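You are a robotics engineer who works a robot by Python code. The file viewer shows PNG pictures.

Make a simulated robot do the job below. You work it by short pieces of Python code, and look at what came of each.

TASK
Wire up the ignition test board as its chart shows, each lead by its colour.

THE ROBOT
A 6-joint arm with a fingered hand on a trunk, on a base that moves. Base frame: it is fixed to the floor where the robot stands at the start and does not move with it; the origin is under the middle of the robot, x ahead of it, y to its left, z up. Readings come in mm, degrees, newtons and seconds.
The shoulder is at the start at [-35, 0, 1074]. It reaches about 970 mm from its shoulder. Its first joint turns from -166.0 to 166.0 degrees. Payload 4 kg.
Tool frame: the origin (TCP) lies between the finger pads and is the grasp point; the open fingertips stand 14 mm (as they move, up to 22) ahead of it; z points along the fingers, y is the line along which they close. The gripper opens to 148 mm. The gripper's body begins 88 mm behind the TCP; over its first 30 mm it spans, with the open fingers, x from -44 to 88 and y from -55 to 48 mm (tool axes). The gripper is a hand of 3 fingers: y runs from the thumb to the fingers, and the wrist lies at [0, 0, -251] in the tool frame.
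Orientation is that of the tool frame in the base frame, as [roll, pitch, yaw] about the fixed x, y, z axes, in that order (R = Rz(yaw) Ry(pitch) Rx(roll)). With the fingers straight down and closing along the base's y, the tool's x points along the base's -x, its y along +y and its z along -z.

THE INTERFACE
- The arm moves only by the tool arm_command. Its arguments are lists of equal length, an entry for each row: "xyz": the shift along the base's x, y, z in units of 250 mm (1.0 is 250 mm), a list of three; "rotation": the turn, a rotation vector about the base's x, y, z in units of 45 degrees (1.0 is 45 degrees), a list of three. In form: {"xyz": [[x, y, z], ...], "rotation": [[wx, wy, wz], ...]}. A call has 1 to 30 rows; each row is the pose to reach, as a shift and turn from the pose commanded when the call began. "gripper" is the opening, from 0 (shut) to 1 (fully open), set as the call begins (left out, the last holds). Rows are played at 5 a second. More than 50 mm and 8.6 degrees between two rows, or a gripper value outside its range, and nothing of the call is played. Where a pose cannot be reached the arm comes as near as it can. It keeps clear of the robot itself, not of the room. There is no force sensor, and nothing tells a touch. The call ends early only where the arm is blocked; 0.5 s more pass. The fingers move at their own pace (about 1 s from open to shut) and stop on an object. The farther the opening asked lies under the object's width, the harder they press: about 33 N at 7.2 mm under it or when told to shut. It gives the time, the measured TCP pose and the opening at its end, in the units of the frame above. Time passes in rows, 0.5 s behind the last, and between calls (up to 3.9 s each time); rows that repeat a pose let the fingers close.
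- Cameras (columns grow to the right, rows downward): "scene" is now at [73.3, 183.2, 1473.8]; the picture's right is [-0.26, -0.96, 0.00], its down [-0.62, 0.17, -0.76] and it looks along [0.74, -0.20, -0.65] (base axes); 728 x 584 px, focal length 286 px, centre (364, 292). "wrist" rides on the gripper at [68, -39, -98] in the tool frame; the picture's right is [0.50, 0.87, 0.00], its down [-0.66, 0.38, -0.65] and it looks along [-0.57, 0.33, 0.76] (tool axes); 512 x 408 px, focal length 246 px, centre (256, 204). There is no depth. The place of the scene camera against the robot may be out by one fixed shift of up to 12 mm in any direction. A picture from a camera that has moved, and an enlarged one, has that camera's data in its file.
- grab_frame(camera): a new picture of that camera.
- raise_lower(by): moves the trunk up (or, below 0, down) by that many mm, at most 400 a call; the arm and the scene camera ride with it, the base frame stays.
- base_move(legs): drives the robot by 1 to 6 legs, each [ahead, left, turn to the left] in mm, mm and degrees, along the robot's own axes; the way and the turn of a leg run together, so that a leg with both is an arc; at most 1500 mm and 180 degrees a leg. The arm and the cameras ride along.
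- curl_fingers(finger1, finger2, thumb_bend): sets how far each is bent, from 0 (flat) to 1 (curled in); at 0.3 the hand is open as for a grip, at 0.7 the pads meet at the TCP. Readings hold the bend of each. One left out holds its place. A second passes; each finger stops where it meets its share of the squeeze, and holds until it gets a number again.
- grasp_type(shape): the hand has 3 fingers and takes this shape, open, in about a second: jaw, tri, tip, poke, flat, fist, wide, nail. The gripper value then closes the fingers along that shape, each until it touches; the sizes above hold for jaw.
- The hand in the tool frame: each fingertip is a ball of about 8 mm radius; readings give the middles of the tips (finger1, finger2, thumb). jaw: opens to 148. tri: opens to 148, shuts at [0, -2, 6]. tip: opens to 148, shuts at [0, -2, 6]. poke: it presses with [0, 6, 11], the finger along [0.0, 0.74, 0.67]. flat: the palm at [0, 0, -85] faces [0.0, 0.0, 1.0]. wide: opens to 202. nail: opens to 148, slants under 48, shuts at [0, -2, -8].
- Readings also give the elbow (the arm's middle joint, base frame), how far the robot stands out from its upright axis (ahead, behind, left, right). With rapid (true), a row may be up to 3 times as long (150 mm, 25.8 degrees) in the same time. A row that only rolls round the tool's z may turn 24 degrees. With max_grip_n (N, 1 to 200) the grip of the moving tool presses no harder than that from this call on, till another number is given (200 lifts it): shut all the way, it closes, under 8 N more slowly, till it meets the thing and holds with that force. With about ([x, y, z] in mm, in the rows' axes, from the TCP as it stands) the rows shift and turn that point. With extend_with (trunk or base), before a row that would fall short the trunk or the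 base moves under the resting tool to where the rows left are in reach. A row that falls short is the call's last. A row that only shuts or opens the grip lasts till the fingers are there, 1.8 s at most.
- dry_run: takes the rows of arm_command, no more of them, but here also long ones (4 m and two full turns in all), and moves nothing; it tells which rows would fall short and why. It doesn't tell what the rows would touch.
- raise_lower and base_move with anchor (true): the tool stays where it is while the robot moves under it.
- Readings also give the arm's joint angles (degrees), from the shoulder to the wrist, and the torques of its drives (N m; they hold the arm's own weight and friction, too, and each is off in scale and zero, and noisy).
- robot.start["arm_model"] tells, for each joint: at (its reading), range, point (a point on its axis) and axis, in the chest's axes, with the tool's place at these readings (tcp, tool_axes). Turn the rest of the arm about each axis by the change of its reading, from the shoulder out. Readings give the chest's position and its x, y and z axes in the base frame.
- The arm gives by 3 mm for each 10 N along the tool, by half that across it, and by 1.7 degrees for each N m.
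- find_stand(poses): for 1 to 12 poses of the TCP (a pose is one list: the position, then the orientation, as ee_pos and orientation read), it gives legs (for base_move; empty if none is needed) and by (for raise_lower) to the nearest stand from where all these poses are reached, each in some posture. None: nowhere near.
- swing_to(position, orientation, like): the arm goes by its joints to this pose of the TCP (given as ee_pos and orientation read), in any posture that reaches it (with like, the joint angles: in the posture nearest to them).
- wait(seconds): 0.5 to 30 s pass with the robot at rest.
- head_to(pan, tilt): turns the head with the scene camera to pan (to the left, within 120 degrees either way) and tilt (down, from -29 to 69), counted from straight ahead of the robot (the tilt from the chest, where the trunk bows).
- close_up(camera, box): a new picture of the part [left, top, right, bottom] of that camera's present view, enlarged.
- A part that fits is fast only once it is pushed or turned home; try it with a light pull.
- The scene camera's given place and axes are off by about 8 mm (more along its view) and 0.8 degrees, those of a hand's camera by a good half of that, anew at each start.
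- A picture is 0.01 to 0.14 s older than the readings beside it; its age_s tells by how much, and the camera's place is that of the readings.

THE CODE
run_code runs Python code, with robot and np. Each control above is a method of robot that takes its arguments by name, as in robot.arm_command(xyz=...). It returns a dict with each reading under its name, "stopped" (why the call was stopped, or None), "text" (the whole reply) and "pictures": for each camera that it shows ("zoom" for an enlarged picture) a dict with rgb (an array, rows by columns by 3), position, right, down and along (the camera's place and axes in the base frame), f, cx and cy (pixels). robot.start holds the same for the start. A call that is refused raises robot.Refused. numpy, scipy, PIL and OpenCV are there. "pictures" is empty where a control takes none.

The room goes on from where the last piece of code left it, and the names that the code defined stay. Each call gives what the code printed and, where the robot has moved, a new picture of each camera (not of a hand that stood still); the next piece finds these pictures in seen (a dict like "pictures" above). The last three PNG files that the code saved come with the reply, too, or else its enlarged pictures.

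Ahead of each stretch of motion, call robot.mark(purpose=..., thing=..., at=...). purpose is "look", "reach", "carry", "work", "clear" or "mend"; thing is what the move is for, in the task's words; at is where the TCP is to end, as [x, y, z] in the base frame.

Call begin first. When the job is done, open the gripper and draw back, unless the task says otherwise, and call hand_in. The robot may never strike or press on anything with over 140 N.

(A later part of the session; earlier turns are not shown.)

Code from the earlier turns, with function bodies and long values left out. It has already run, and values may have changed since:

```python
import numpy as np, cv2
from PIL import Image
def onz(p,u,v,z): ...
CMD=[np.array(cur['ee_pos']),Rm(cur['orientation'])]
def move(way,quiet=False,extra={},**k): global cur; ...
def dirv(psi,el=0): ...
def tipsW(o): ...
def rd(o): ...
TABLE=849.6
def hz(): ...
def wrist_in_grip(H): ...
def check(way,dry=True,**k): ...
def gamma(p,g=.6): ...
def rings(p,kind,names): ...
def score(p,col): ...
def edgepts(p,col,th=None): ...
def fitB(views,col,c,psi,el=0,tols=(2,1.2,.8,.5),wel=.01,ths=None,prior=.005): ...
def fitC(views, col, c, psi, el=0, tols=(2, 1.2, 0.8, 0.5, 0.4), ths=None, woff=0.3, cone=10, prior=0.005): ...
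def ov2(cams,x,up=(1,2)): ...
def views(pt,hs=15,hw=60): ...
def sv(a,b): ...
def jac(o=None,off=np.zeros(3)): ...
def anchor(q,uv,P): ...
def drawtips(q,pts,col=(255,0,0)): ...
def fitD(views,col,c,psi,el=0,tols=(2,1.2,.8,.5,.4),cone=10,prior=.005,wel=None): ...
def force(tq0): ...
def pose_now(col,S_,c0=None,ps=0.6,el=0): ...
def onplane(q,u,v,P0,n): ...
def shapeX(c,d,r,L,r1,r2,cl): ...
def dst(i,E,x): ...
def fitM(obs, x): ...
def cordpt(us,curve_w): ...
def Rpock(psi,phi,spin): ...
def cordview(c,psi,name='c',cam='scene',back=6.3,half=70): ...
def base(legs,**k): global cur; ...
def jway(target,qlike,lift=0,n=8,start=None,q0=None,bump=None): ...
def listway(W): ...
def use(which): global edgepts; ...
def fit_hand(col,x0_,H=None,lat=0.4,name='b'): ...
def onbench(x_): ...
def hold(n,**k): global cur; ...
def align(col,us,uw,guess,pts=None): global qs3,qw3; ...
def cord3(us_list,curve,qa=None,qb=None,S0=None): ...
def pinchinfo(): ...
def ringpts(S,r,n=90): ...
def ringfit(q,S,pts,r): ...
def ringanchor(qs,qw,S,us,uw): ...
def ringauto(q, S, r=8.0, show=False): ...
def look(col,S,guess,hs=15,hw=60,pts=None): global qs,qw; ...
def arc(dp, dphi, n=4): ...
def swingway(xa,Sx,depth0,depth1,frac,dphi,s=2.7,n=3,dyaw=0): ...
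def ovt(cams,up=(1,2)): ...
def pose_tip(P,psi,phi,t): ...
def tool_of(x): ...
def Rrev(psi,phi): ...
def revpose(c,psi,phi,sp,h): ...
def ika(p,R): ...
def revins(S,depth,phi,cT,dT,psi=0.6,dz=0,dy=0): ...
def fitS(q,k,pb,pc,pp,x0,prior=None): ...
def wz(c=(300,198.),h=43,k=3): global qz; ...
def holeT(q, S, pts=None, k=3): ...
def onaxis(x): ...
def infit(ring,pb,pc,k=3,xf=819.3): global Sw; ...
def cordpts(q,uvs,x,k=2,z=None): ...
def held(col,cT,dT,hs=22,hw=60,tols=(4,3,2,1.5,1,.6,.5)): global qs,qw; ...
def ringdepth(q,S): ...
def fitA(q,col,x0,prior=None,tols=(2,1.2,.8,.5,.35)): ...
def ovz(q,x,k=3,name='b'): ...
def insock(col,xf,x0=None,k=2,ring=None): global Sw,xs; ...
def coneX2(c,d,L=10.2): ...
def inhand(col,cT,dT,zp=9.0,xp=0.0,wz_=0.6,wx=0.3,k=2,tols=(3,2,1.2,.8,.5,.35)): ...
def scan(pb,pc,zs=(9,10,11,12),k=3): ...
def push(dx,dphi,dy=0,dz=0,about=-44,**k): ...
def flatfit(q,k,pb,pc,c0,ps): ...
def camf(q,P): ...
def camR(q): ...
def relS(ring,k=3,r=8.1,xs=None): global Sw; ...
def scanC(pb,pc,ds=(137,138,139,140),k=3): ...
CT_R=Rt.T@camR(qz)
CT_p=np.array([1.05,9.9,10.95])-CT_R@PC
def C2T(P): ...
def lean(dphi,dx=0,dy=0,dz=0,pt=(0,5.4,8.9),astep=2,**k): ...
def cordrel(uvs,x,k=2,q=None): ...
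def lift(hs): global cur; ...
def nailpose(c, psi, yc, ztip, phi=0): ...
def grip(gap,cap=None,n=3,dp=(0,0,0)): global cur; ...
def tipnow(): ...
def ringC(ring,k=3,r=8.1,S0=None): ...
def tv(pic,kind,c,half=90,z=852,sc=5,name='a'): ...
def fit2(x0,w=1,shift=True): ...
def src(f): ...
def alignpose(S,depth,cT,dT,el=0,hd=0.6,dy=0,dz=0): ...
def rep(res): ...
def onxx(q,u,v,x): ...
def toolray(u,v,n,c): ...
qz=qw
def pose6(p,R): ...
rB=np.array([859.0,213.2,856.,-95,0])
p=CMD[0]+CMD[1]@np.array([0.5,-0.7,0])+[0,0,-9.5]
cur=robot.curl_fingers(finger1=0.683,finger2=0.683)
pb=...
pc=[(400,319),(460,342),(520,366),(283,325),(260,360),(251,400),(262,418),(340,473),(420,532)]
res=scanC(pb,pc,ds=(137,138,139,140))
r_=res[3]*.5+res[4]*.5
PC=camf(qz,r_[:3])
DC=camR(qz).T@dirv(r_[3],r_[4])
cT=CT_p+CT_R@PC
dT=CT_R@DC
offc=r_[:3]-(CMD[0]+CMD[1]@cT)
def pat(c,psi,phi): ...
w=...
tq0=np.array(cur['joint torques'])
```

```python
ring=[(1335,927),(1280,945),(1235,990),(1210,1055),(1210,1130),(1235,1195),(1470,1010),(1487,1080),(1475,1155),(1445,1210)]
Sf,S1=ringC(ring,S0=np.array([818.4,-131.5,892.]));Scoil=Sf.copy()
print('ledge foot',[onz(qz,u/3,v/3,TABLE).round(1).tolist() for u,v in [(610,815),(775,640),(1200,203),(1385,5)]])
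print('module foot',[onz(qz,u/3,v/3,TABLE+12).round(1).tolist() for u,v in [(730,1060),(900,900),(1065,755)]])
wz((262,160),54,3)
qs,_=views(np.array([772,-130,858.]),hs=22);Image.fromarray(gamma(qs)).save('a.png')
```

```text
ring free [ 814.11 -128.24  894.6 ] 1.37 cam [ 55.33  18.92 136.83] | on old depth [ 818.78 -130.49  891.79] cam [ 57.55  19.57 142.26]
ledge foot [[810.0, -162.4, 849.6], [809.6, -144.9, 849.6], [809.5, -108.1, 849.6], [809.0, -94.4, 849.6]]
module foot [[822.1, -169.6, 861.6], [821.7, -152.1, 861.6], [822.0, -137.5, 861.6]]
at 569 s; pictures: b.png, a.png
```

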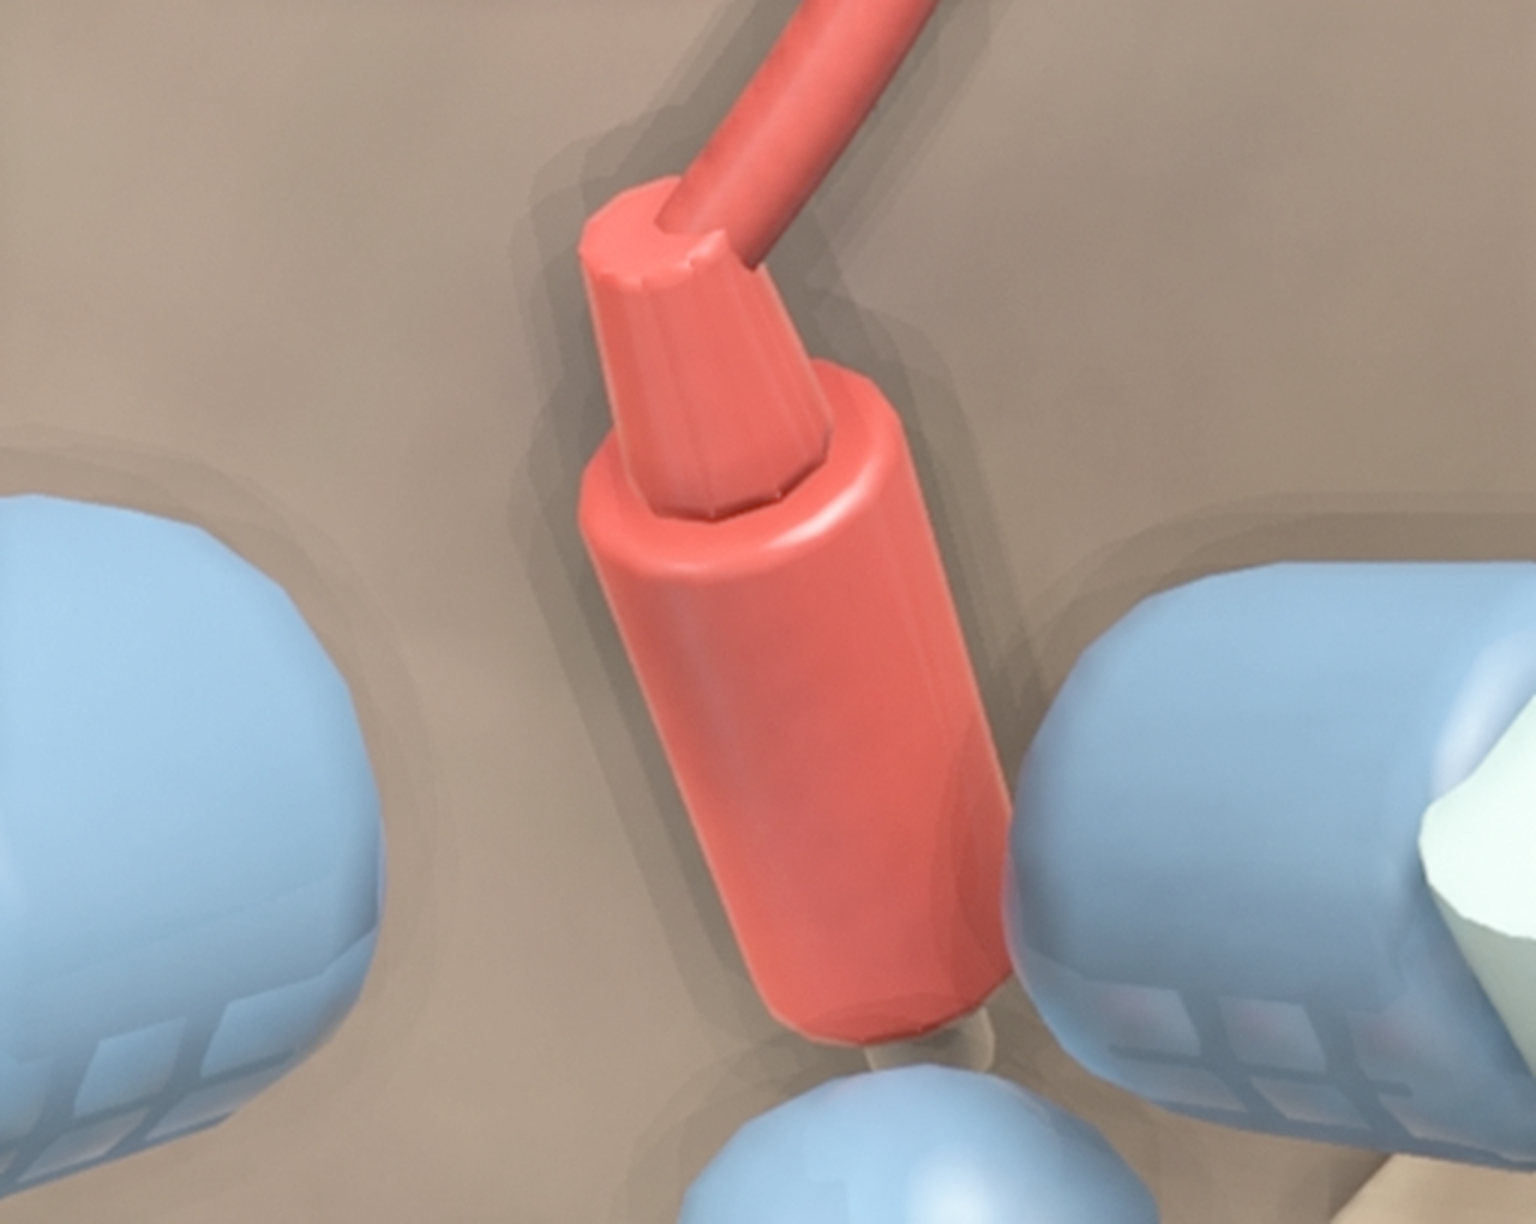

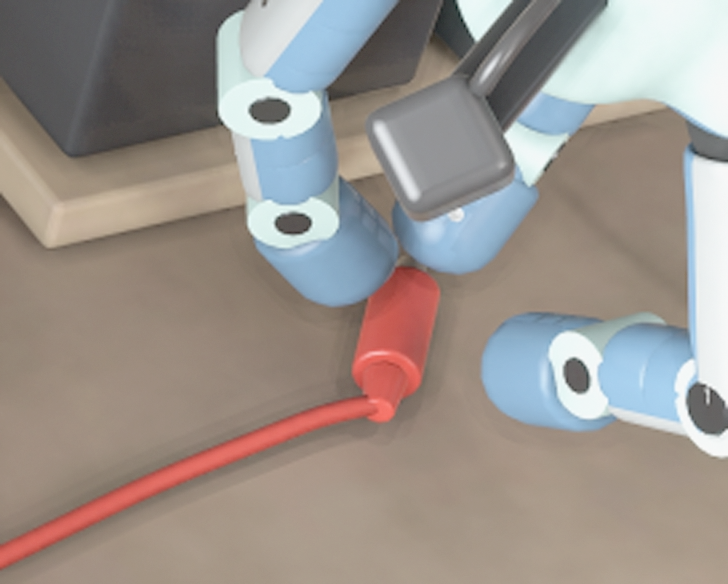

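```python
pb=[(610,432),(584,470),(579,515),(600,580),(650,705),(710,860),(760,985),(778,1020),(820,1040),(870,1044),(930,1032),(980,1005),(1005,982),(1005,800),(975,690),(935,545),(903,425),(875,385),(830,362)]
pc=[(670,178),(625,190),(588,218),(580,250),(592,320),(606,390),(770,275),(795,325)]
x,fu=fitS(qz,3,pb,pc,[],np.array([768,-127,856,-40,0.]));print('free',x,np.sqrt((fu**2).mean()).round(2))
xr=flatfit(qz,3,pb,pc,x,x[3])
print(onz(qs,383,411,TABLE+6.1),xr[:3]-23.2*dirv(xr[3]))
print(CMD[0],cur['ee_pos'])
```

```text
free [ 761.98 -129.15  858.34  -41.41   -1.06] 0.07
[ 763.27 -130.34  856.14  -41.42    0.65] 0.17
plug in tool [ 3.28 -5.58 18.19] [-0.68  0.72  0.14] tip above bench 6.795631484336695
[ 744.64 -117.04  855.7 ] [ 745.87 -114.99  856.14]
[ 767.97 -131.38  874.84] [765.1, -133.5, 875.1]
at 569 s; pictures: none, as the robot has not moved
```

```python
rB=np.array([762.9,-130.2,856.,-41.4,0])
p,R=revpose(rB,-41.4,0,-4.5,11.5);p=p+[2.7,1.6,-0.3]
robot.mark(purpose='mend',thing='red lead, first plug: pinch it again, lower',at=[float(a) for a in p])
cur=robot.curl_fingers(finger1=0.638,finger2=0.638);rd(cur)
o=move([(p*.5+CMD[0]*.5+[0,0,9],Rrev(-22,5)),(p+[0,0,11],R),(p,R)],step=5,astep=6.5);rd(cur);print(tipsW(cur)-[0,0,TABLE])
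tq0=np.array(cur['joint torques'])
wz((288,190),54,3)
```

```text
570.0 [0.64, 0.63, 0.43] [[16.4, 9.5, 6.2], [-17.8, 10.4, 6.2], [-0.1, -31.0, -8.3]]
t 572.5 pos [753.9, -122.3, 867.5] err [-2.55 -1.77  0.7 ] aerr [-0.02  0.28 -0.  ] 
 q [29.7, 51.8, 0.0, 54.2, 5.0, 65.9, 10.2] tips [[17.8, 11.0, 5.5], [-17.8, 10.4, 6.2], [-0.1, -31.0, -8.3]] [0.63, 0.63, 0.43] base [200.5, 203.5, 0.4] chest [134.1, 202.5, 1079.2]
572.5 [0.63, 0.63, 0.43] [[17.8, 11.0, 5.5], [-17.8, 10.4, 6.2], [-0.1, -31.0, -8.3]]
[[ 773.9  -116.22   12.3 ]
 [ 749.9  -142.53   11.73]
 [ 730.62 -101.87   26.31]]
at 573 s; pictures: scene, wrist, b.png
```

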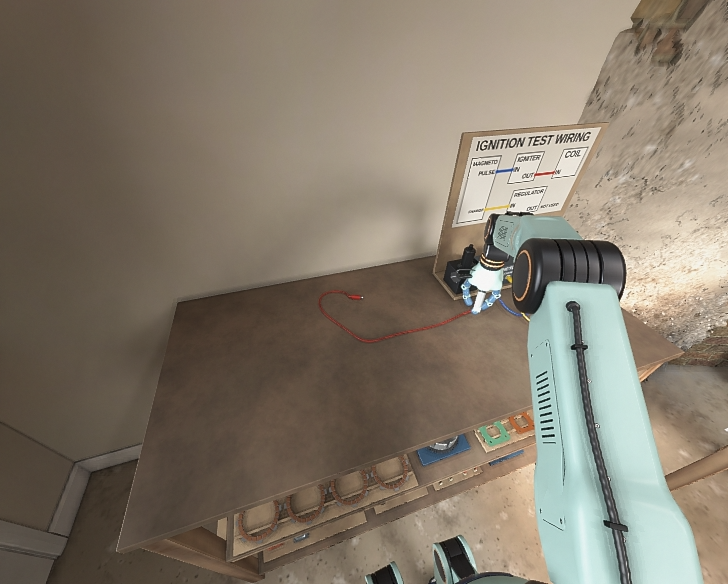

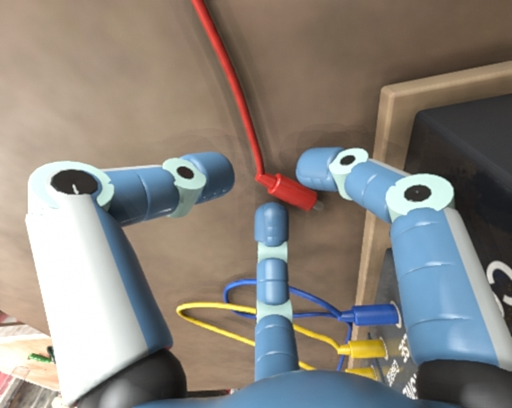

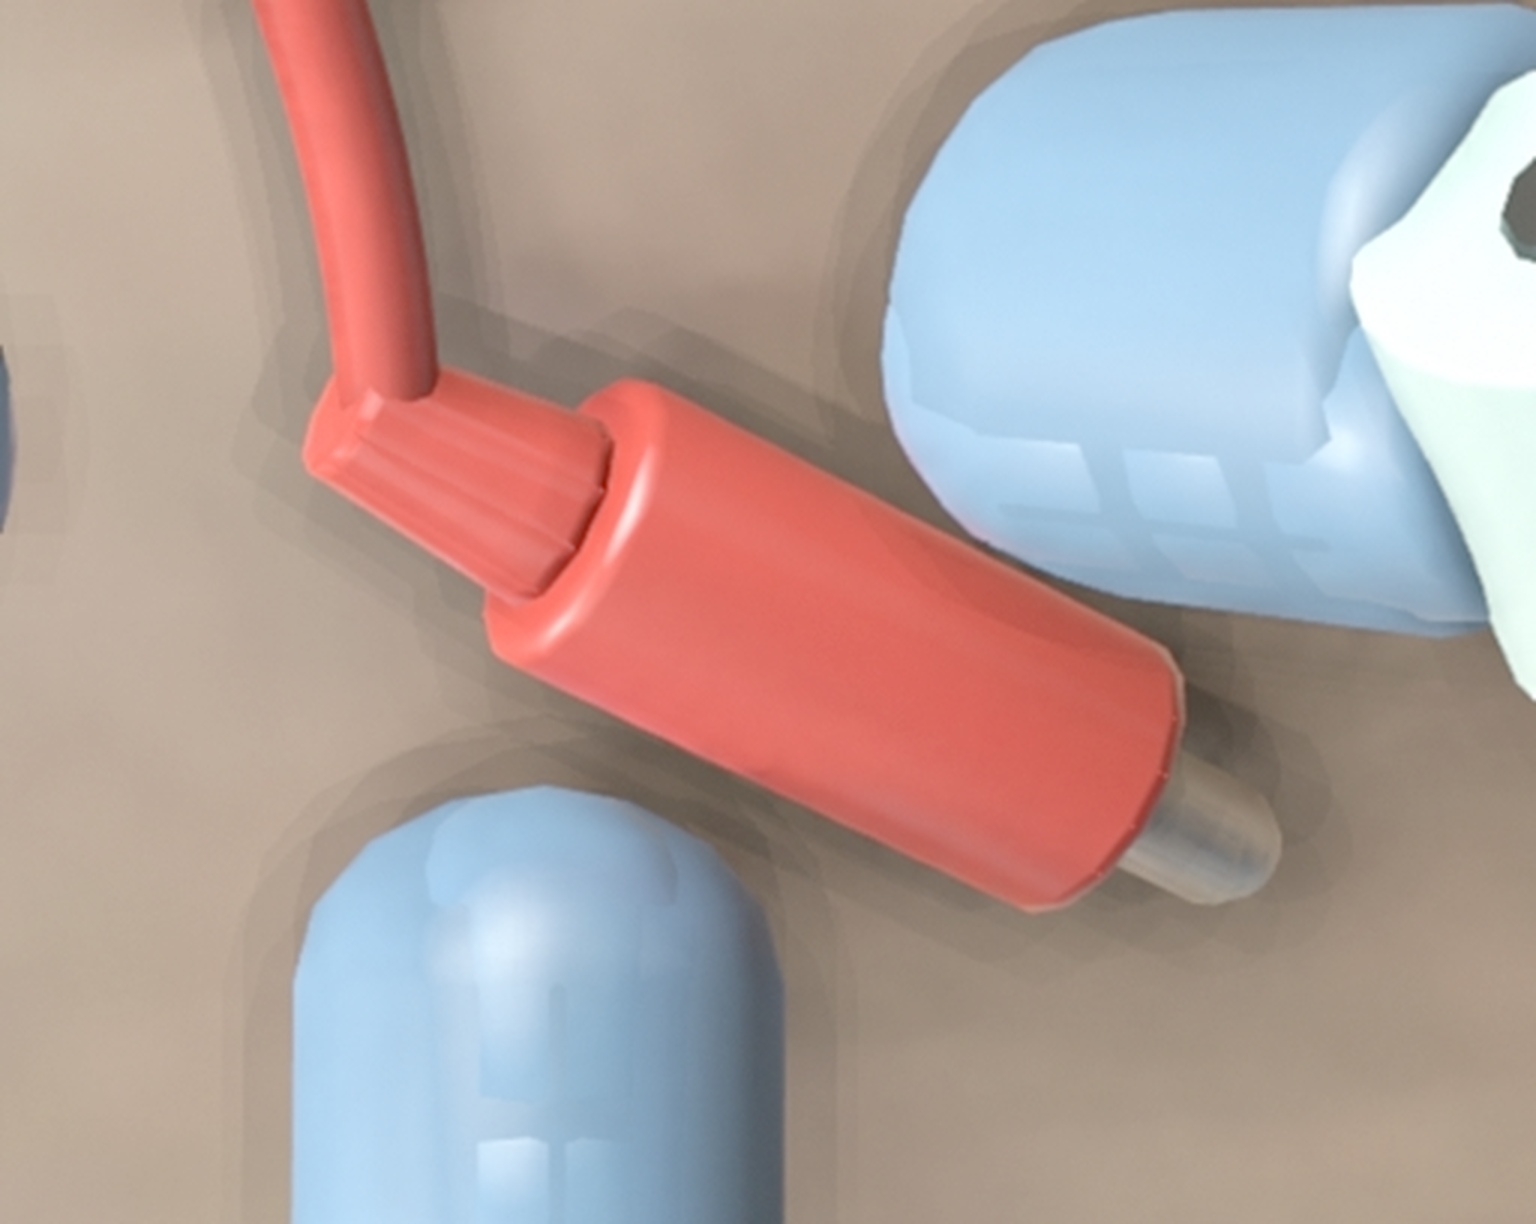

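```python
pb=[(580,408),(605,387),(638,378),(665,388),(760,438),(880,500),(1000,561),(1110,617),(1165,649),(1184,690),(1180,745),(1160,800),(1125,852),(1080,895),(1035,912),(960,878),(830,813),(700,749),(570,686),(500,655),(486,630),(486,597)]
pc=[(450,368),(510,387),(570,407),(330,380),(310,415),(304,455),(317,472),(400,528),(478,581)]
x0=rB.copy();res=scanC(pb,pc,ds=(138,139,140,141));rep(res)
xr=flatfit(qz,3,pb,pc,rB,-41)
```

```text
None [-39.78   2.75] 0.084 cam [ 21.08  -6.52 141.17] tool [ 0.59 13.75 11.82] cone end [-0.05 -9.42 12.98] tip-S [ 780.85 -144.96  857.08]
138 [-43.25  -3.22] 0.126 cam [ 20.68  -6.34 138.09] tool [ 2.   12.46  9.36] cone end [  2.75 -10.69   8.09] tip-S [ 779.93 -144.05  857.22]
139 [-42.34  -1.64] 0.105 cam [ 20.81  -6.39 139.06] tool [ 1.56 12.87 10.13] cone end [  1.94 -10.32   9.51] tip-S [ 780.2  -144.41  857.06]
140 [-41.31   0.13] 0.089 cam [ 20.94  -6.45 140.03] tool [ 1.11 13.27 10.9 ] cone end [ 1.09 -9.93 11.  ] tip-S [ 780.47 -144.72  856.98]
141 [-39.99   2.38] 0.083 cam [ 21.06  -6.51 141.01] tool [ 0.67 13.68 11.68] cone end [ 0.11 -9.49 12.69] tip-S [ 780.8  -144.92  857.07]
[ 763.81 -130.77  856.01] yaw 1.6 pitch down -2.9
[ 763.78 -128.86  858.47] yaw -1.9 pitch down 3.1
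[ 763.79 -129.46  857.7 ] yaw -1.0 pitch down 1.5
[ 763.8  -130.07  856.93] yaw 0.1 pitch down -0.2
[ 763.81 -130.67  856.15] yaw 1.4 pitch down -2.5
[ 763.8  -130.68  856.1   -41.25    0.01] 0.13
plug in tool [ 0.3  13.01 11.35] [ 0.  1. -0.] tip above bench 6.505729767599405
at 573 s; pictures: none, as the robot has not moved
```

```python
p=CMD[0]+CMD[1]@np.array([-0.4,1.0,0])+[0,0,-2.3]
o=move([(p,CMD[1])],step=3,extra={'max_grip_n':8});h=tipsW(cur)[:2,2].mean()-TABLE;print('F',force(tq0),h)
if 9.3<h<10.35:
    cur=robot.curl_fingers(finger1=0.683,finger2=0.683);rd(cur);print('F',force(tq0),cur['ee_pos'])
    robot.mark(purpose='carry',thing='red lead, first plug to the ledge under COIL IN',at=[783.,-131.,866.])
    lift((1,2.5,4,6.5,9))
wz((288,190),54,3)
```

```text
t 573.2 pos [754.5, -122.5, 865.1] err [-2.43 -1.01  0.6 ] aerr [-0.02  0.28 -0.  ] 
 q [29.8, 52.2, 0.0, 53.7, 5.0, 65.9, 10.2] tips [[17.8, 11.0, 5.5], [-17.8, 10.4, 6.2], [-0.1, -31.0, -8.3]] [0.63, 0.63, 0.43] base [200.5, 203.5, 0.4] chest [134.0, 202.6, 1079.2]
F [0.1 0.  0.2] 9.61272153759262
574.5 [0.66, 0.66, 0.43] [[13.4, 6.8, 7.3], [-12.2, 6.0, 6.9], [-0.1, -31.0, -8.3]]
F [-0.   0.4 -1.1] [754.6, -122.7, 865.6]
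575.8 [0.66, 0.67, 0.43] [[12.0, 6.3, 6.4], [-10.9, 5.7, 6.8], [-0.1, -31.0, -8.3]]
[754.4, -123.3, 874.2] F [ 0.1 -0.1  0.8]
[[ 767.04 -118.47   18.15]
 [ 751.44 -135.26   17.83]
 [ 731.11 -102.86   32.95]]
at 576 s; pictures: scene, wrist, b.png
```

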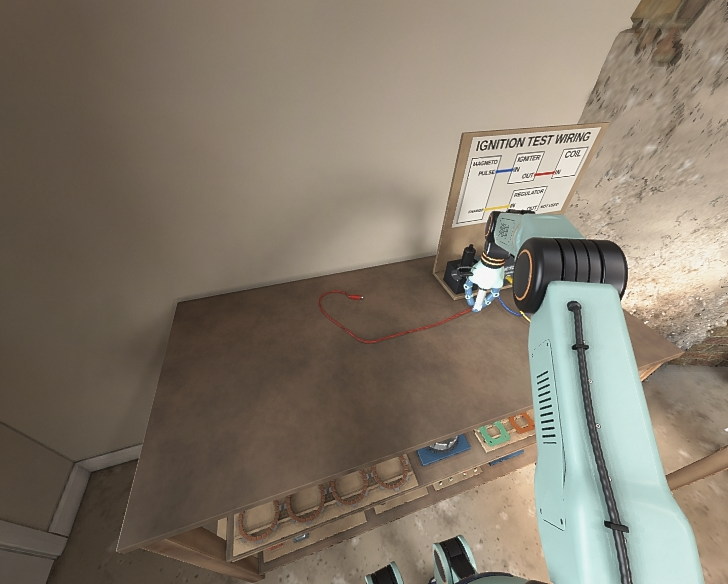

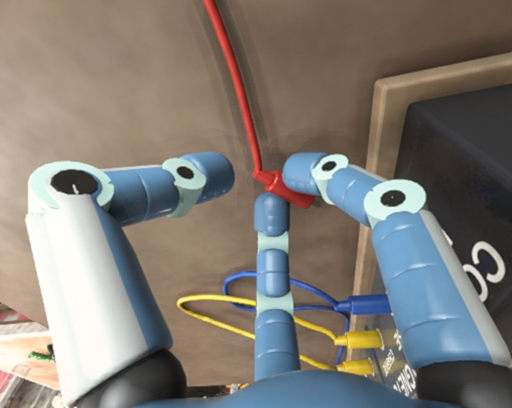

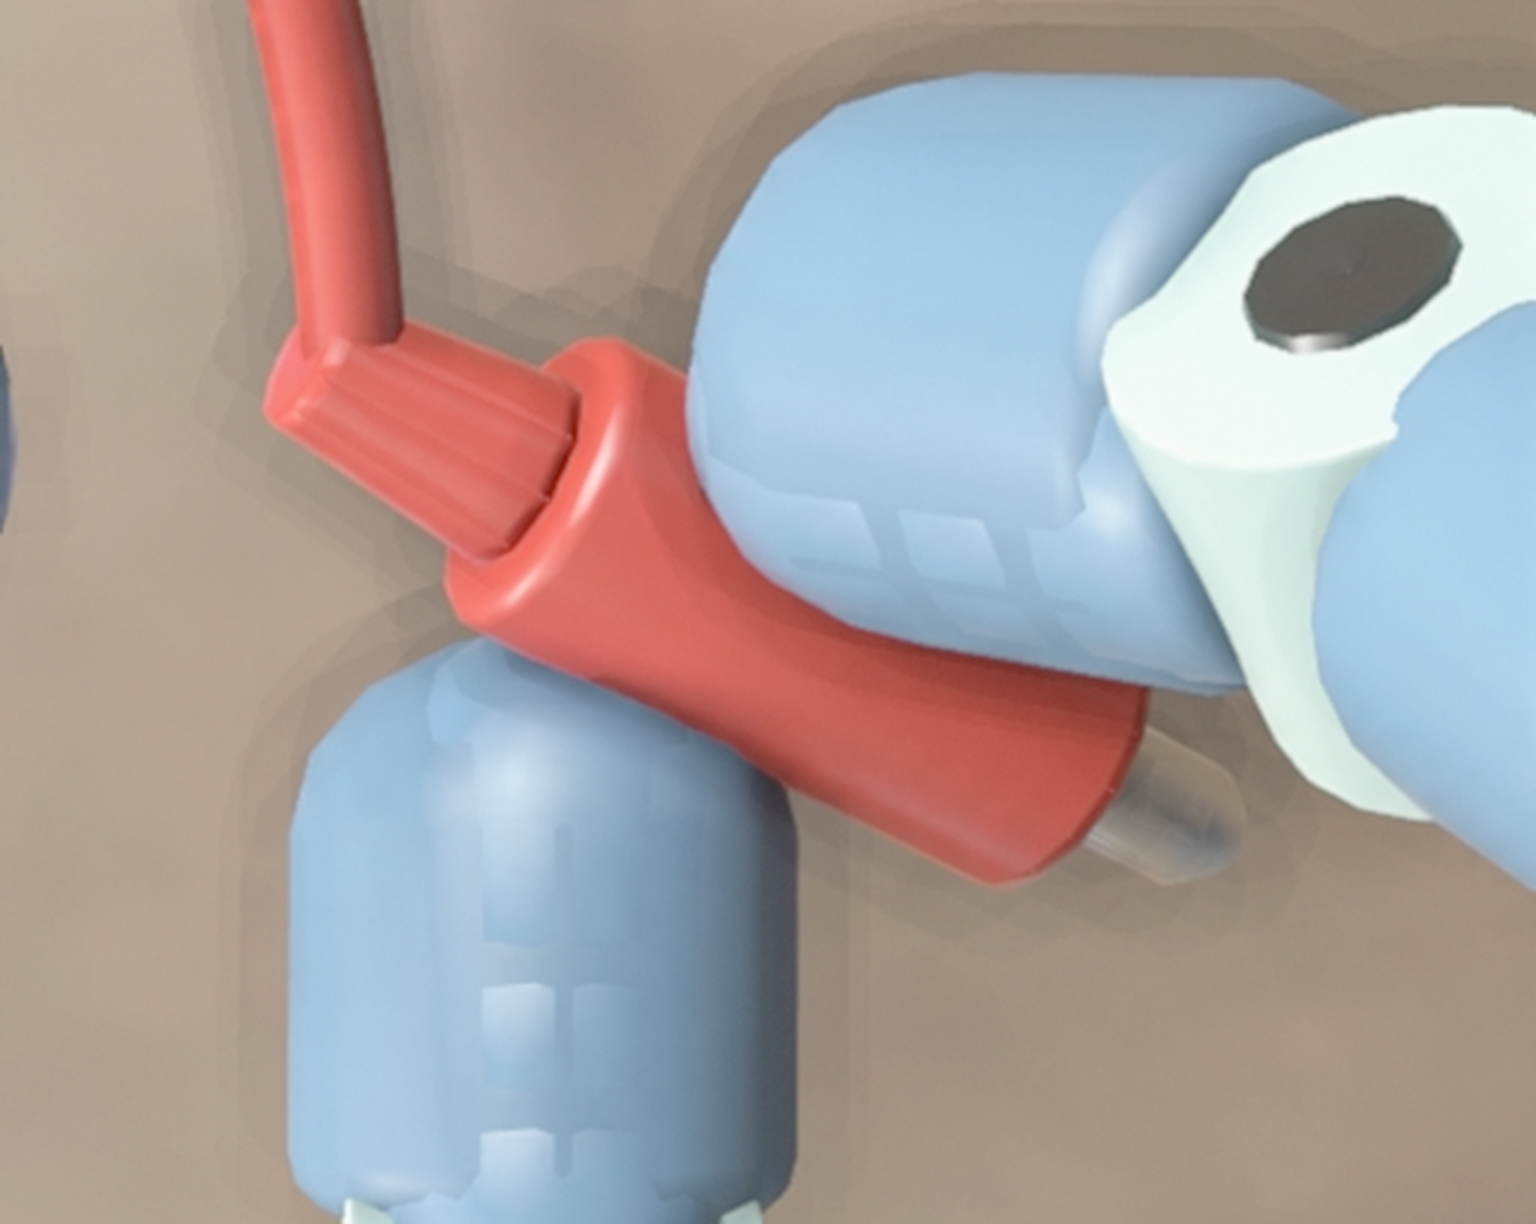

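```python
pb=[(545,368),(572,346),(605,337),(630,344),(680,372),(447,555),(446,590),(460,620),(490,637),(795,790),(880,832),(960,872),(995,885),(1030,876),(1070,842),(1110,790),(1138,735),(1147,697)]
pc=[(412,322),(470,343),(530,365),(295,328),(272,365),(264,405),(276,425),(350,474),(435,535)]
x0=rB+[0,0,8,0,0];res=scanC(pb,pc,ds=(137,138,139,140));rep(res)
```

```text
None [-43.27  -0.79] 0.088 cam [ 19.16  -7.62 138.34] tool [ 1.93 10.73 10.37] cone end [  2.7  -12.45  10.08] tip-S [ 778.88 -145.27  863.99]
137 [-44.46  -3.04] 0.095 cam [ 19.01  -7.55 137.03] tool [ 2.54 10.2   9.33] cone end [  3.79 -12.93   8.12] tip-S [ 778.55 -144.77  864.16]
138 [-43.58  -1.4 ] 0.087 cam [ 19.12  -7.61 138.01] tool [ 2.08 10.6  10.11] cone end [  2.99 -12.58   9.57] tip-S [ 778.8  -145.15  864.02]
139 [-42.53   0.55] 0.088 cam [ 19.23  -7.66 138.99] tool [ 1.63 10.99 10.89] cone end [  2.11 -12.2   11.14] tip-S [ 779.07 -145.46  863.99]
140 [-41.38   2.62] 0.101 cam [ 19.34  -7.72 139.95] tool [ 1.18 11.38 11.66] cone end [  1.2  -11.8   12.75] tip-S [ 779.34 -145.7   864.03]
[ 762.72 -130.05  864.3 ] yaw -1.9 pitch down 0.7
[ 762.73 -129.24  865.33] yaw -3.1 pitch down 3.0
[ 762.72 -129.85  864.56] yaw -2.2 pitch down 1.3
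[ 762.71 -130.45  863.78] yaw -1.2 pitch down -0.6
[ 762.7  -131.04  863.01] yaw -0.1 pitch down -2.7
at 576 s; pictures: none, as the robot has not moved
```

```python
r_=res[2]*.3+res[3]*.7;PC=camf(qz,r_[:3]);DC=camR(qz).T@dirv(r_[3],r_[4]);cT=CT_p+CT_R@PC;dT=CT_R@DC
offc=r_[:3]-(CMD[0]+CMD[1]@cT);print('cam-CMD',offc,cT,dT)
w=[pat([776,-119,865.5],-22,12),pat([794.2,-112,866],-3,22)]
check(w,step=7,astep=5.5,dry=False)
o=move(w,step=7,astep=5.5);print(tipsW(cur)-[0,0,TABLE])
tq0=np.array(cur['joint torques'])
wz((296,190),60,3)
```

```text
cam-CMD [-3.54 -2.91  1.17] [ 1.76 10.87 10.66] [-0.03  1.   -0.  ]
q min [ 29.  42.  56.   5.  35. -46.   0.] max [31. 51. 77. 26. 64.  8.  0.] end [ 31.  42.  77.  26.  35. -46.   0.] maxstep 8.68876945950667
t 578.1 pos [781.4, -112.1, 872.4] err [-2.2  -1.98  1.76] aerr [-0.3   0.02 -0.4 ] 
 q [31.4, 41.7, 0.0, 77.8, 26.0, 34.8, -45.8] tips [[12.0, 6.3, 6.4], [-10.4, 6.1, 5.8], [-0.1, -31.0, -8.3]] [0.66, 0.67, 0.43] base [200.5, 203.5, 0.4] chest [134.1, 202.6, 1079.2]
[[ 790.33 -100.63   19.16]
 [ 788.6  -122.96   19.76]
 [ 749.6  -110.33   18.88]]
at 578 s; pictures: scene, wrist, b.png
```

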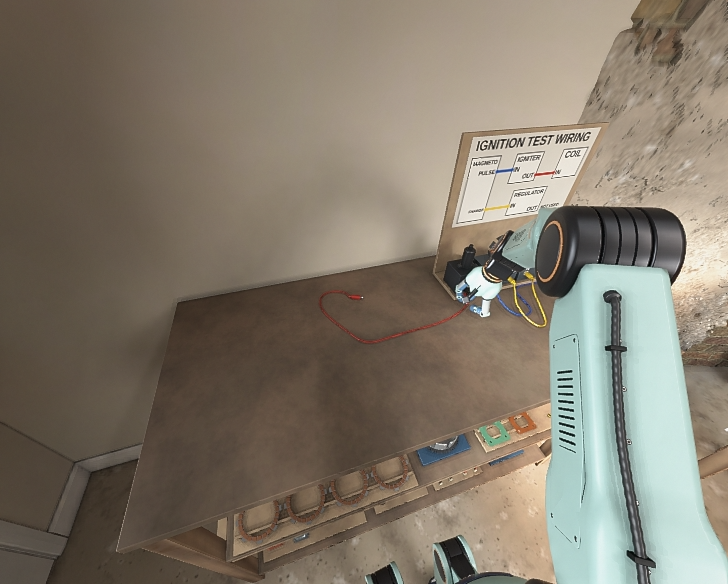

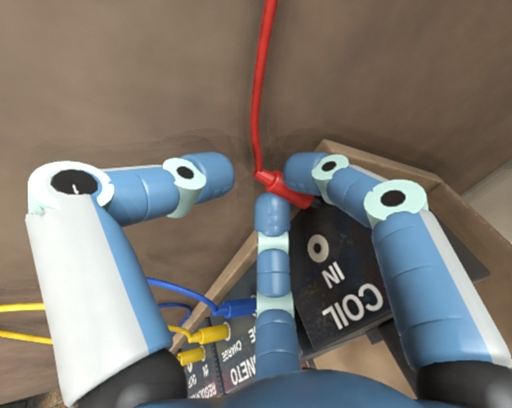

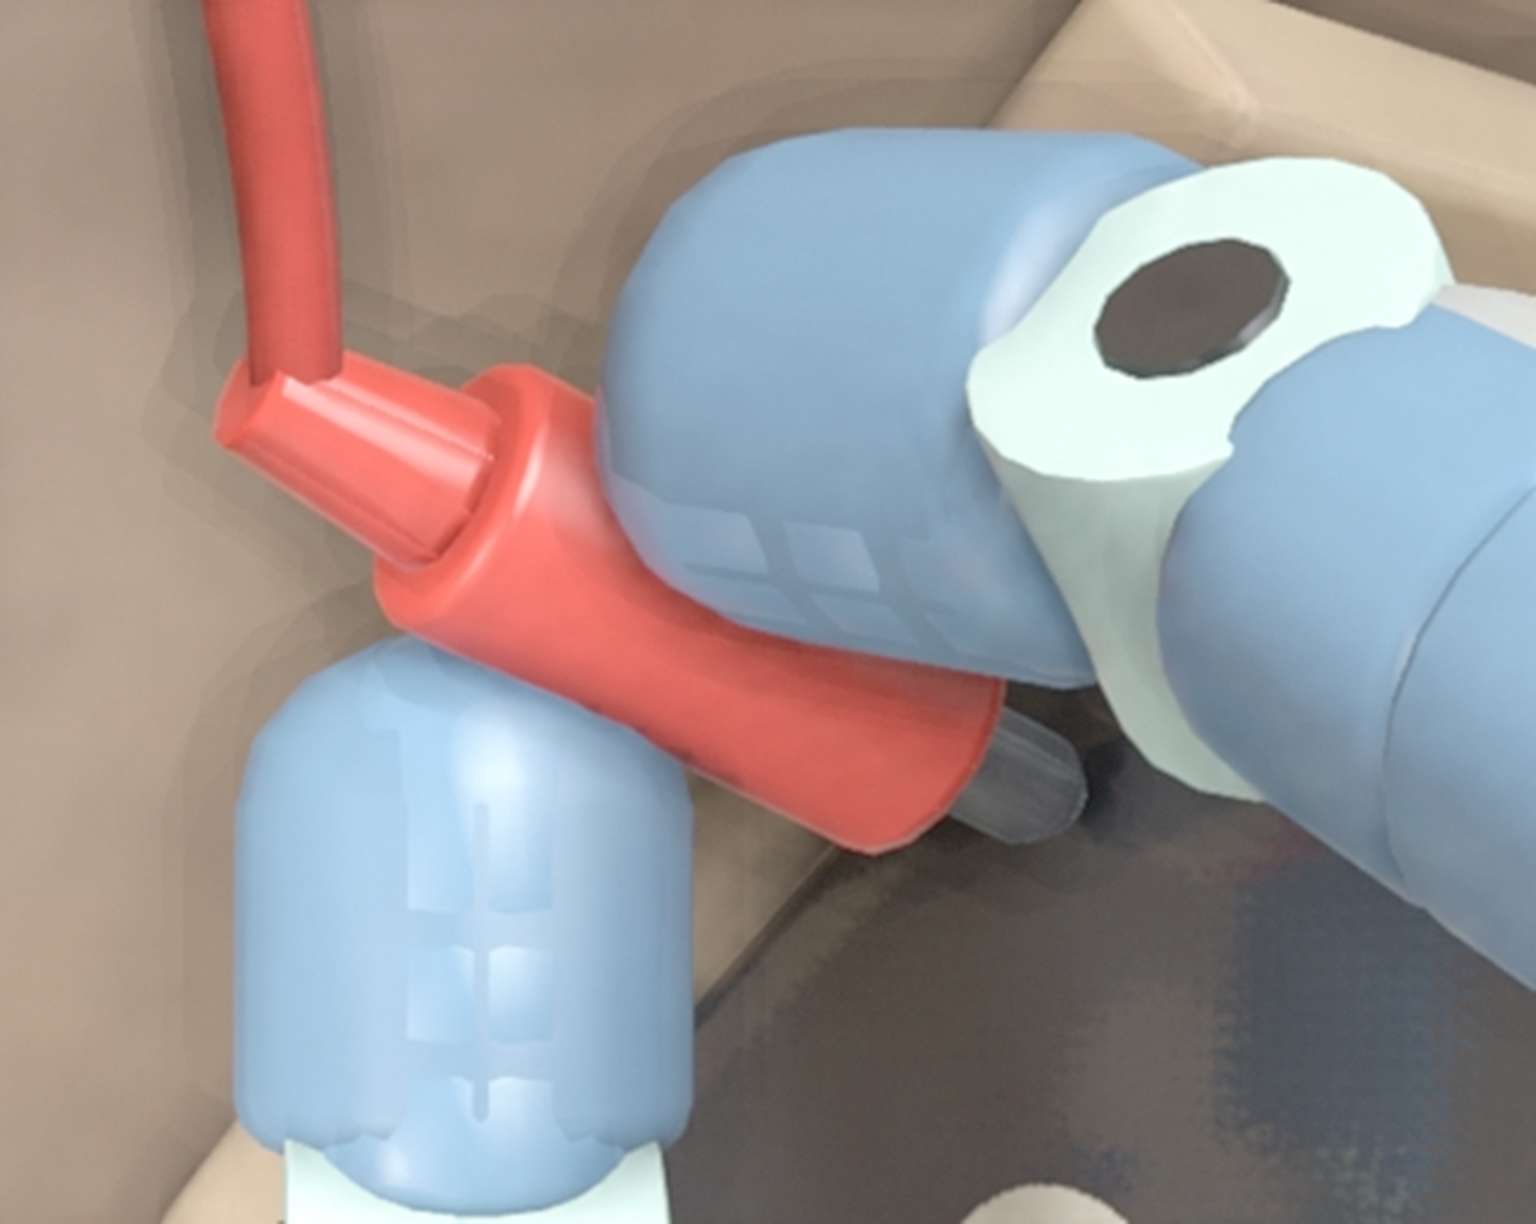

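```python
pb=[(463,388),(490,370),(525,364),(555,377),(590,397),(376,560),(374,590),(390,620),(410,634),(700,776),(780,815),(845,846),(875,854),(910,843),(950,808),(985,755),(1003,700)]
pc=[(352,352),(400,367),(450,386),(243,362),(222,390),(214,425),(225,447),(290,492),(365,543)]
c_,d2,t_=tipnow();x0=np.r_[c_,-4,22];res=scanC(pb,pc,ds=(138,139,140));rep(res)
for z_ in (TABLE,TABLE+1.5,TABLE+3):
    print(z_,'ledge foot',[onz(qz,u/3,v/3,z_).round(1).tolist() for u,v in [(1080,3),(990,120),(235,1122),(165,1215)]],'corner top',onz(qz,1245/3,112/3,z_+12).round(1),'module foot',[onz(qz,u/3,v/3,z_+12).round(1).tolist() for u,v in [(700,1005),(830,852)]])
qs,_=views(np.array([795,-110,865.]),hs=18);Image.fromarray(gamma(qs)).resize((1092,876),Image.LANCZOS).save('a.png')
```

```text
None [-7.44 17.2 ] 0.091 cam [ 18.94  -7.55 136.25] tool [2.94 9.89 8.74] cone end [  4.53 -13.18   6.77] tip-S [ 814.93 -113.92  874.43]
138 [-6.04 19.87] 0.103 cam [ 19.13  -7.65 137.96] tool [ 2.14 10.58 10.1 ] cone end [  3.18 -12.58   9.2 ] tip-S [ 815.76 -114.24  874.41]
139 [-5.08 21.6 ] 0.121 cam [ 19.25  -7.7  138.93] tool [ 1.69 10.97 10.87] cone end [  2.36 -12.22  10.67] tip-S [ 816.19 -114.36  874.47]
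140 [-4.03 23.38] 0.145 cam [ 19.36  -7.76 139.89] tool [ 1.25 11.36 11.64] cone end [  1.52 -11.84  12.16] tip-S [ 816.57 -114.45  874.54]
[ 793.9  -111.17  867.87] yaw -3.9 pitch down 4.9
[ 795.   -112.04  866.87] yaw -2.6 pitch down 2.2
[ 795.63 -112.53  866.3 ] yaw -1.7 pitch down 0.5
[ 796.25 -113.02  865.74] yaw -0.7 pitch down -1.3
849.6 ledge foot [[809.7, -87.8, 849.6], [809.7, -94.5, 849.6], [810.7, -172.7, 849.6], [810.8, -182.6, 849.6]] corner top [808.8 -84.7 861.6] module foot [[822.0, -144.8, 861.6], [821.6, -131.6, 861.6]]
851.1 ledge foot [[808.0, -87.1, 851.1], [808.0, -93.7, 851.1], [809.0, -170.7, 851.1], [809.2, -180.4, 851.1]] corner top [806.9 -83.9 863.1] module foot [[819.9, -143.0, 863.1], [819.5, -130.1, 863.1]]
852.6 ledge foot [[806.4, -86.4, 852.6], [806.4, -92.9, 852.6], [807.4, -168.7, 852.6], [807.5, -178.3, 852.6]] corner top [805.  -83.2 864.6] module foot [[817.8, -141.2, 864.6], [817.4, -128.5, 864.6]]
at 578 s; pictures: a.png
```

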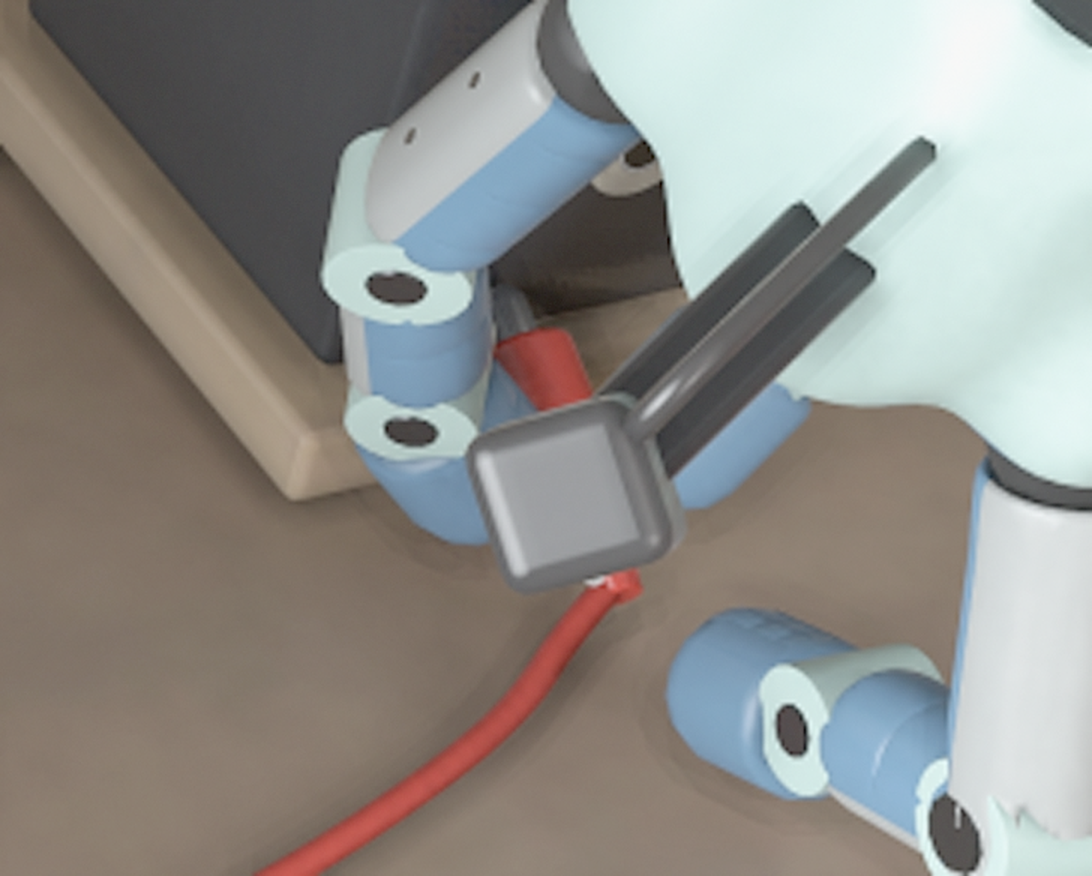

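```python
o=move([(CMD[0]+[0.6,0,-2.2],CMD[1])],step=1.2,extra={'max_grip_n':20});print('F',force(tq0),tipsW(cur)[:,2]-TABLE)
cur=robot.curl_fingers(finger1=0.643,finger2=0.643);rd(cur);print('F',force(tq0),cur['ee_pos'])
wz((292,190),54,3)
```

```text
t 578.8 pos [780.7, -112.4, 868.1] err [-3.5  -2.28 -0.34] aerr [-0.21 -0.19 -0.4 ] 
 q [31.4, 41.9, 0.0, 77.9, 26.2, 34.5, -46.0] tips [[12.0, 6.3, 6.4], [-10.4, 6.1, 5.8], [-0.1, -31.0, -8.3]] [0.67, 0.67, 0.43] base [200.5, 203.5, 0.4] chest [134.0, 202.5, 1079.2]
F [ 0.5  0.9 -0.7] [14.91 15.47 14.47]
579.8 [0.63, 0.64, 0.43] [[16.8, 10.3, 6.7], [-16.9, 9.2, 5.9], [-0.1, -31.0, -8.3]]
F [ 1.1  0.4 -0.5] [780.7, -112.2, 867.9]
at 580 s; pictures: scene, wrist, b.png
```

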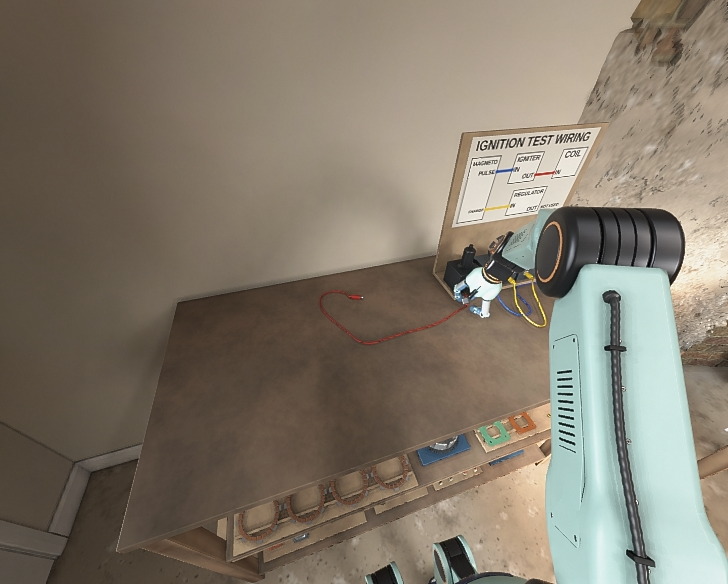

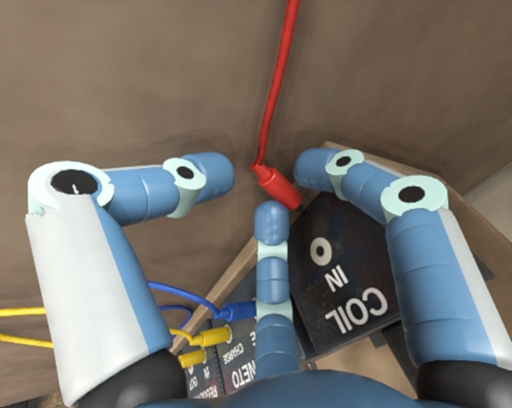

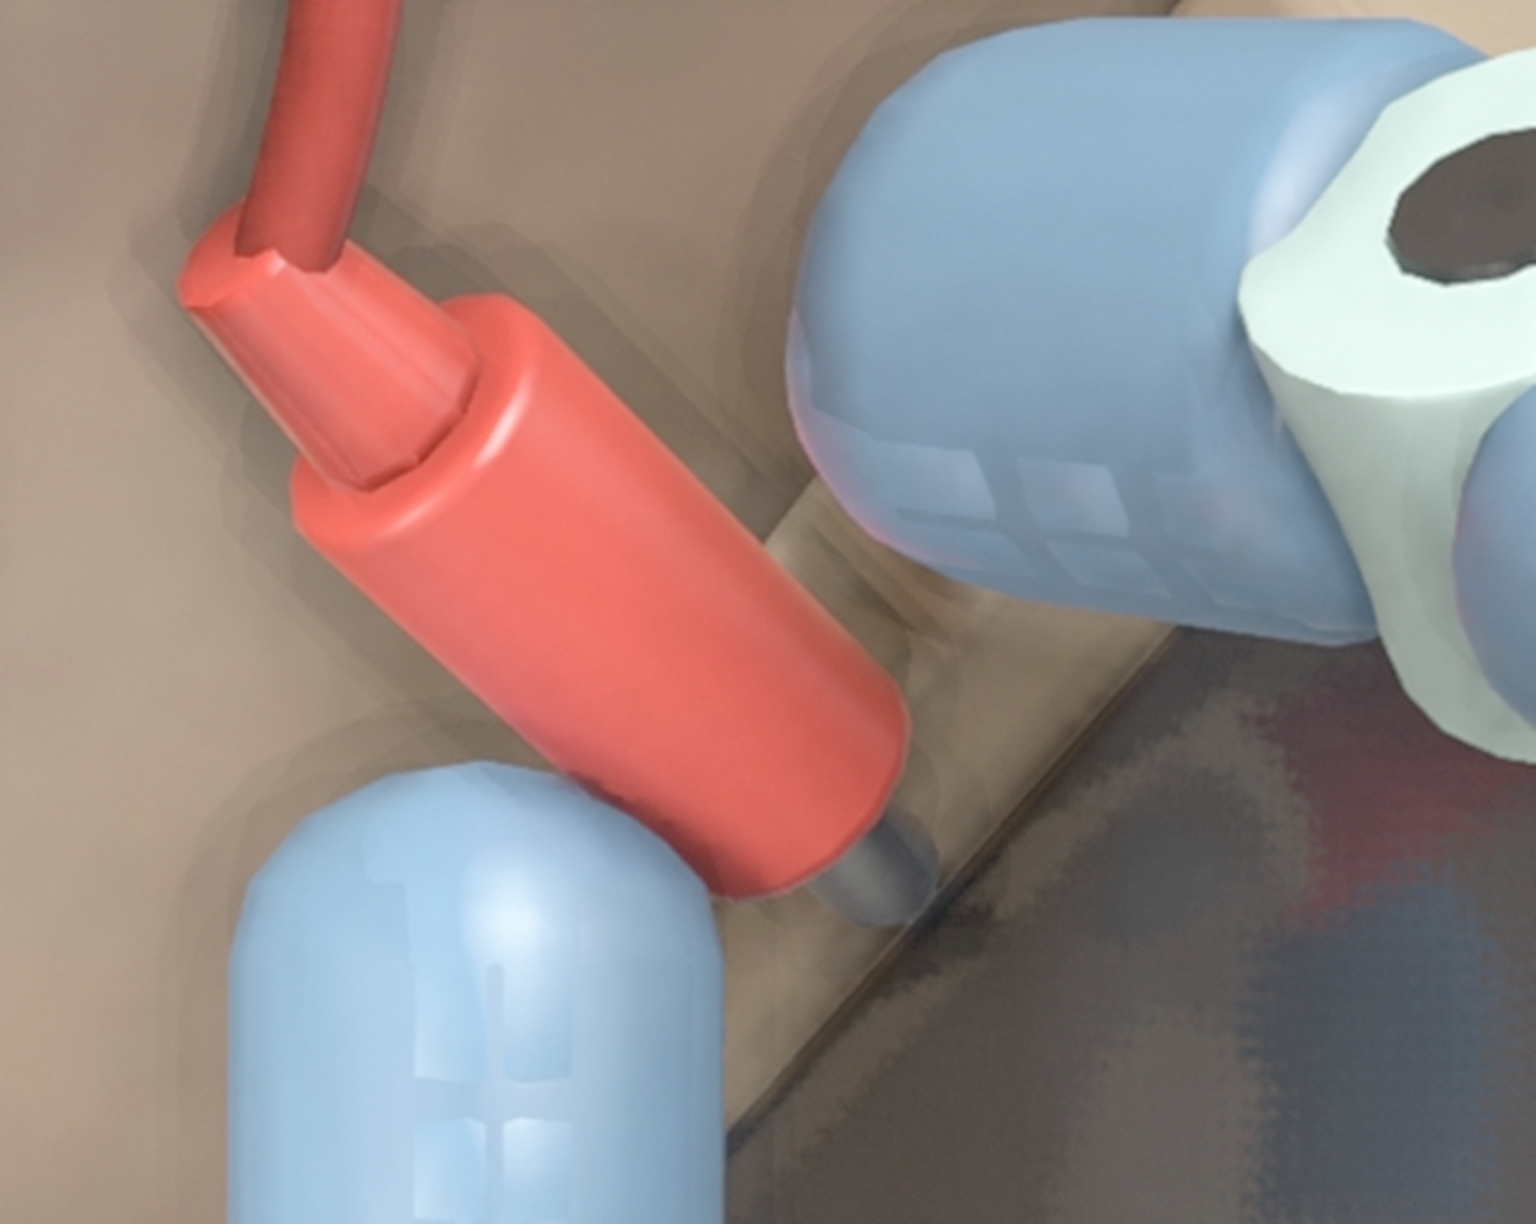

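```python
pb=[(440,304),(470,295),(505,295),(545,322),(620,398),(720,498),(820,600),(885,670),(907,710),(905,760),(880,820),(835,865),(785,890),(735,899),(300,455),(290,490),(297,525),(345,573),(440,658),(540,748)]
pc=[(352,243),(390,268),(430,296),(240,205),(205,235),(180,275),(184,305),(235,372),(292,443)]
x0=np.r_[793,-113,861,-20,18.];res=scanC(pb,pc,ds=(138,139,140,141));rep(res)
for r_ in res:
    d=dirv(r_[3],r_[4]);print('cone end',(r_[:3]-23.2*d).round(1),'rear rim low',(r_[:3]-13*d)[2]-6.1*np.cos(np.radians(r_[4])),'pin root',(r_[:3]+13*d).round(1))
for z_ in (TABLE+1,TABLE+2):
    print(z_,'ledge foot',[onz(qz,u/3,v/3,z_).round(1).tolist() for u,v in [(770,537),(810,485)]],'module foot',[onz(qz,u/3,v/3,z_+12).round(1).tolist() for u,v in [(730,1130),(900,935),(1170,632)]])
qs,_=views(np.array([790,-110,862.]),hs=16);Image.fromarray(gamma(qs)).resize((1092,876),Image.LANCZOS).save('a.png')
```

```text
None [-23.74  15.49] 0.089 cam [ 14.07  -8.02 138.84] tool [-0.68  6.36 10.98] cone end [  7.12 -15.38   8.78] tip-S [ 810.42 -123.18  867.38]
138 [-24.01  14.63] 0.092 cam [ 13.99  -7.96 138.03] tool [-0.3   6.04 10.33] cone end [  7.63 -15.61   7.8 ] tip-S [ 809.94 -122.9   867.55]
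139 [-23.69  15.67] 0.088 cam [ 14.08  -8.03 138.99] tool [-0.75  6.42 11.11] cone end [  7.02 -15.34   8.97] tip-S [ 810.51 -123.24  867.36]
140 [-23.34  16.79] 0.095 cam [ 14.18  -8.1  139.97] tool [-1.21  6.79 11.89] cone end [  6.4  -15.06  10.19] tip-S [ 811.06 -123.56  867.19]
141 [-22.97  17.96] 0.111 cam [ 14.27  -8.17 140.94] tool [-1.66  7.16 12.67] cone end [  5.77 -14.78  11.42] tip-S [ 811.6  -123.88  867.04]
[ 790.83 -114.57  861.46] yaw -19.7 pitch down 5.4
[ 790.32 -114.16  861.94] yaw -20.1 pitch down 6.3
[ 790.93 -114.65  861.36] yaw -19.7 pitch down 5.3
[ 791.54 -115.14  860.78] yaw -19.2 pitch down 4.2
[ 792.15 -115.63  860.2 ] yaw -18.7 pitch down 3.1
cone end [ 770.4 -105.6  855.3] rear rim low 852.104844405385 pin root [ 802.3 -119.6  864.9]
cone end [ 769.8 -105.   856.1] rear rim low 852.7551489450494 pin root [ 801.8 -119.3  865.2]
cone end [ 770.5 -105.7  855.1] rear rim low 851.9768545204449 pin root [ 802.4 -119.7  864.9]
cone end [ 771.2 -106.3  854.1] rear rim low 851.1824202193135 pin root [ 803.  -120.1  864.5]
cone end [ 771.8 -107.   853. ] rear rim low 850.3858686392678 pin root [ 803.5 -120.5  864.2]
850.6 ledge foot [[808.0, -118.5, 850.6], [808.0, -115.3, 850.6]] module foot [[819.3, -146.3, 862.6], [818.9, -131.1, 862.6], [818.7, -110.5, 862.6]]
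851.6 ledge foot [[806.9, -117.7, 851.6], [806.9, -114.5, 851.6]] module foot [[817.9, -145.0, 863.6], [817.5, -130.0, 863.6], [817.3, -109.6, 863.6]]
at 580 s; pictures: a.png
```

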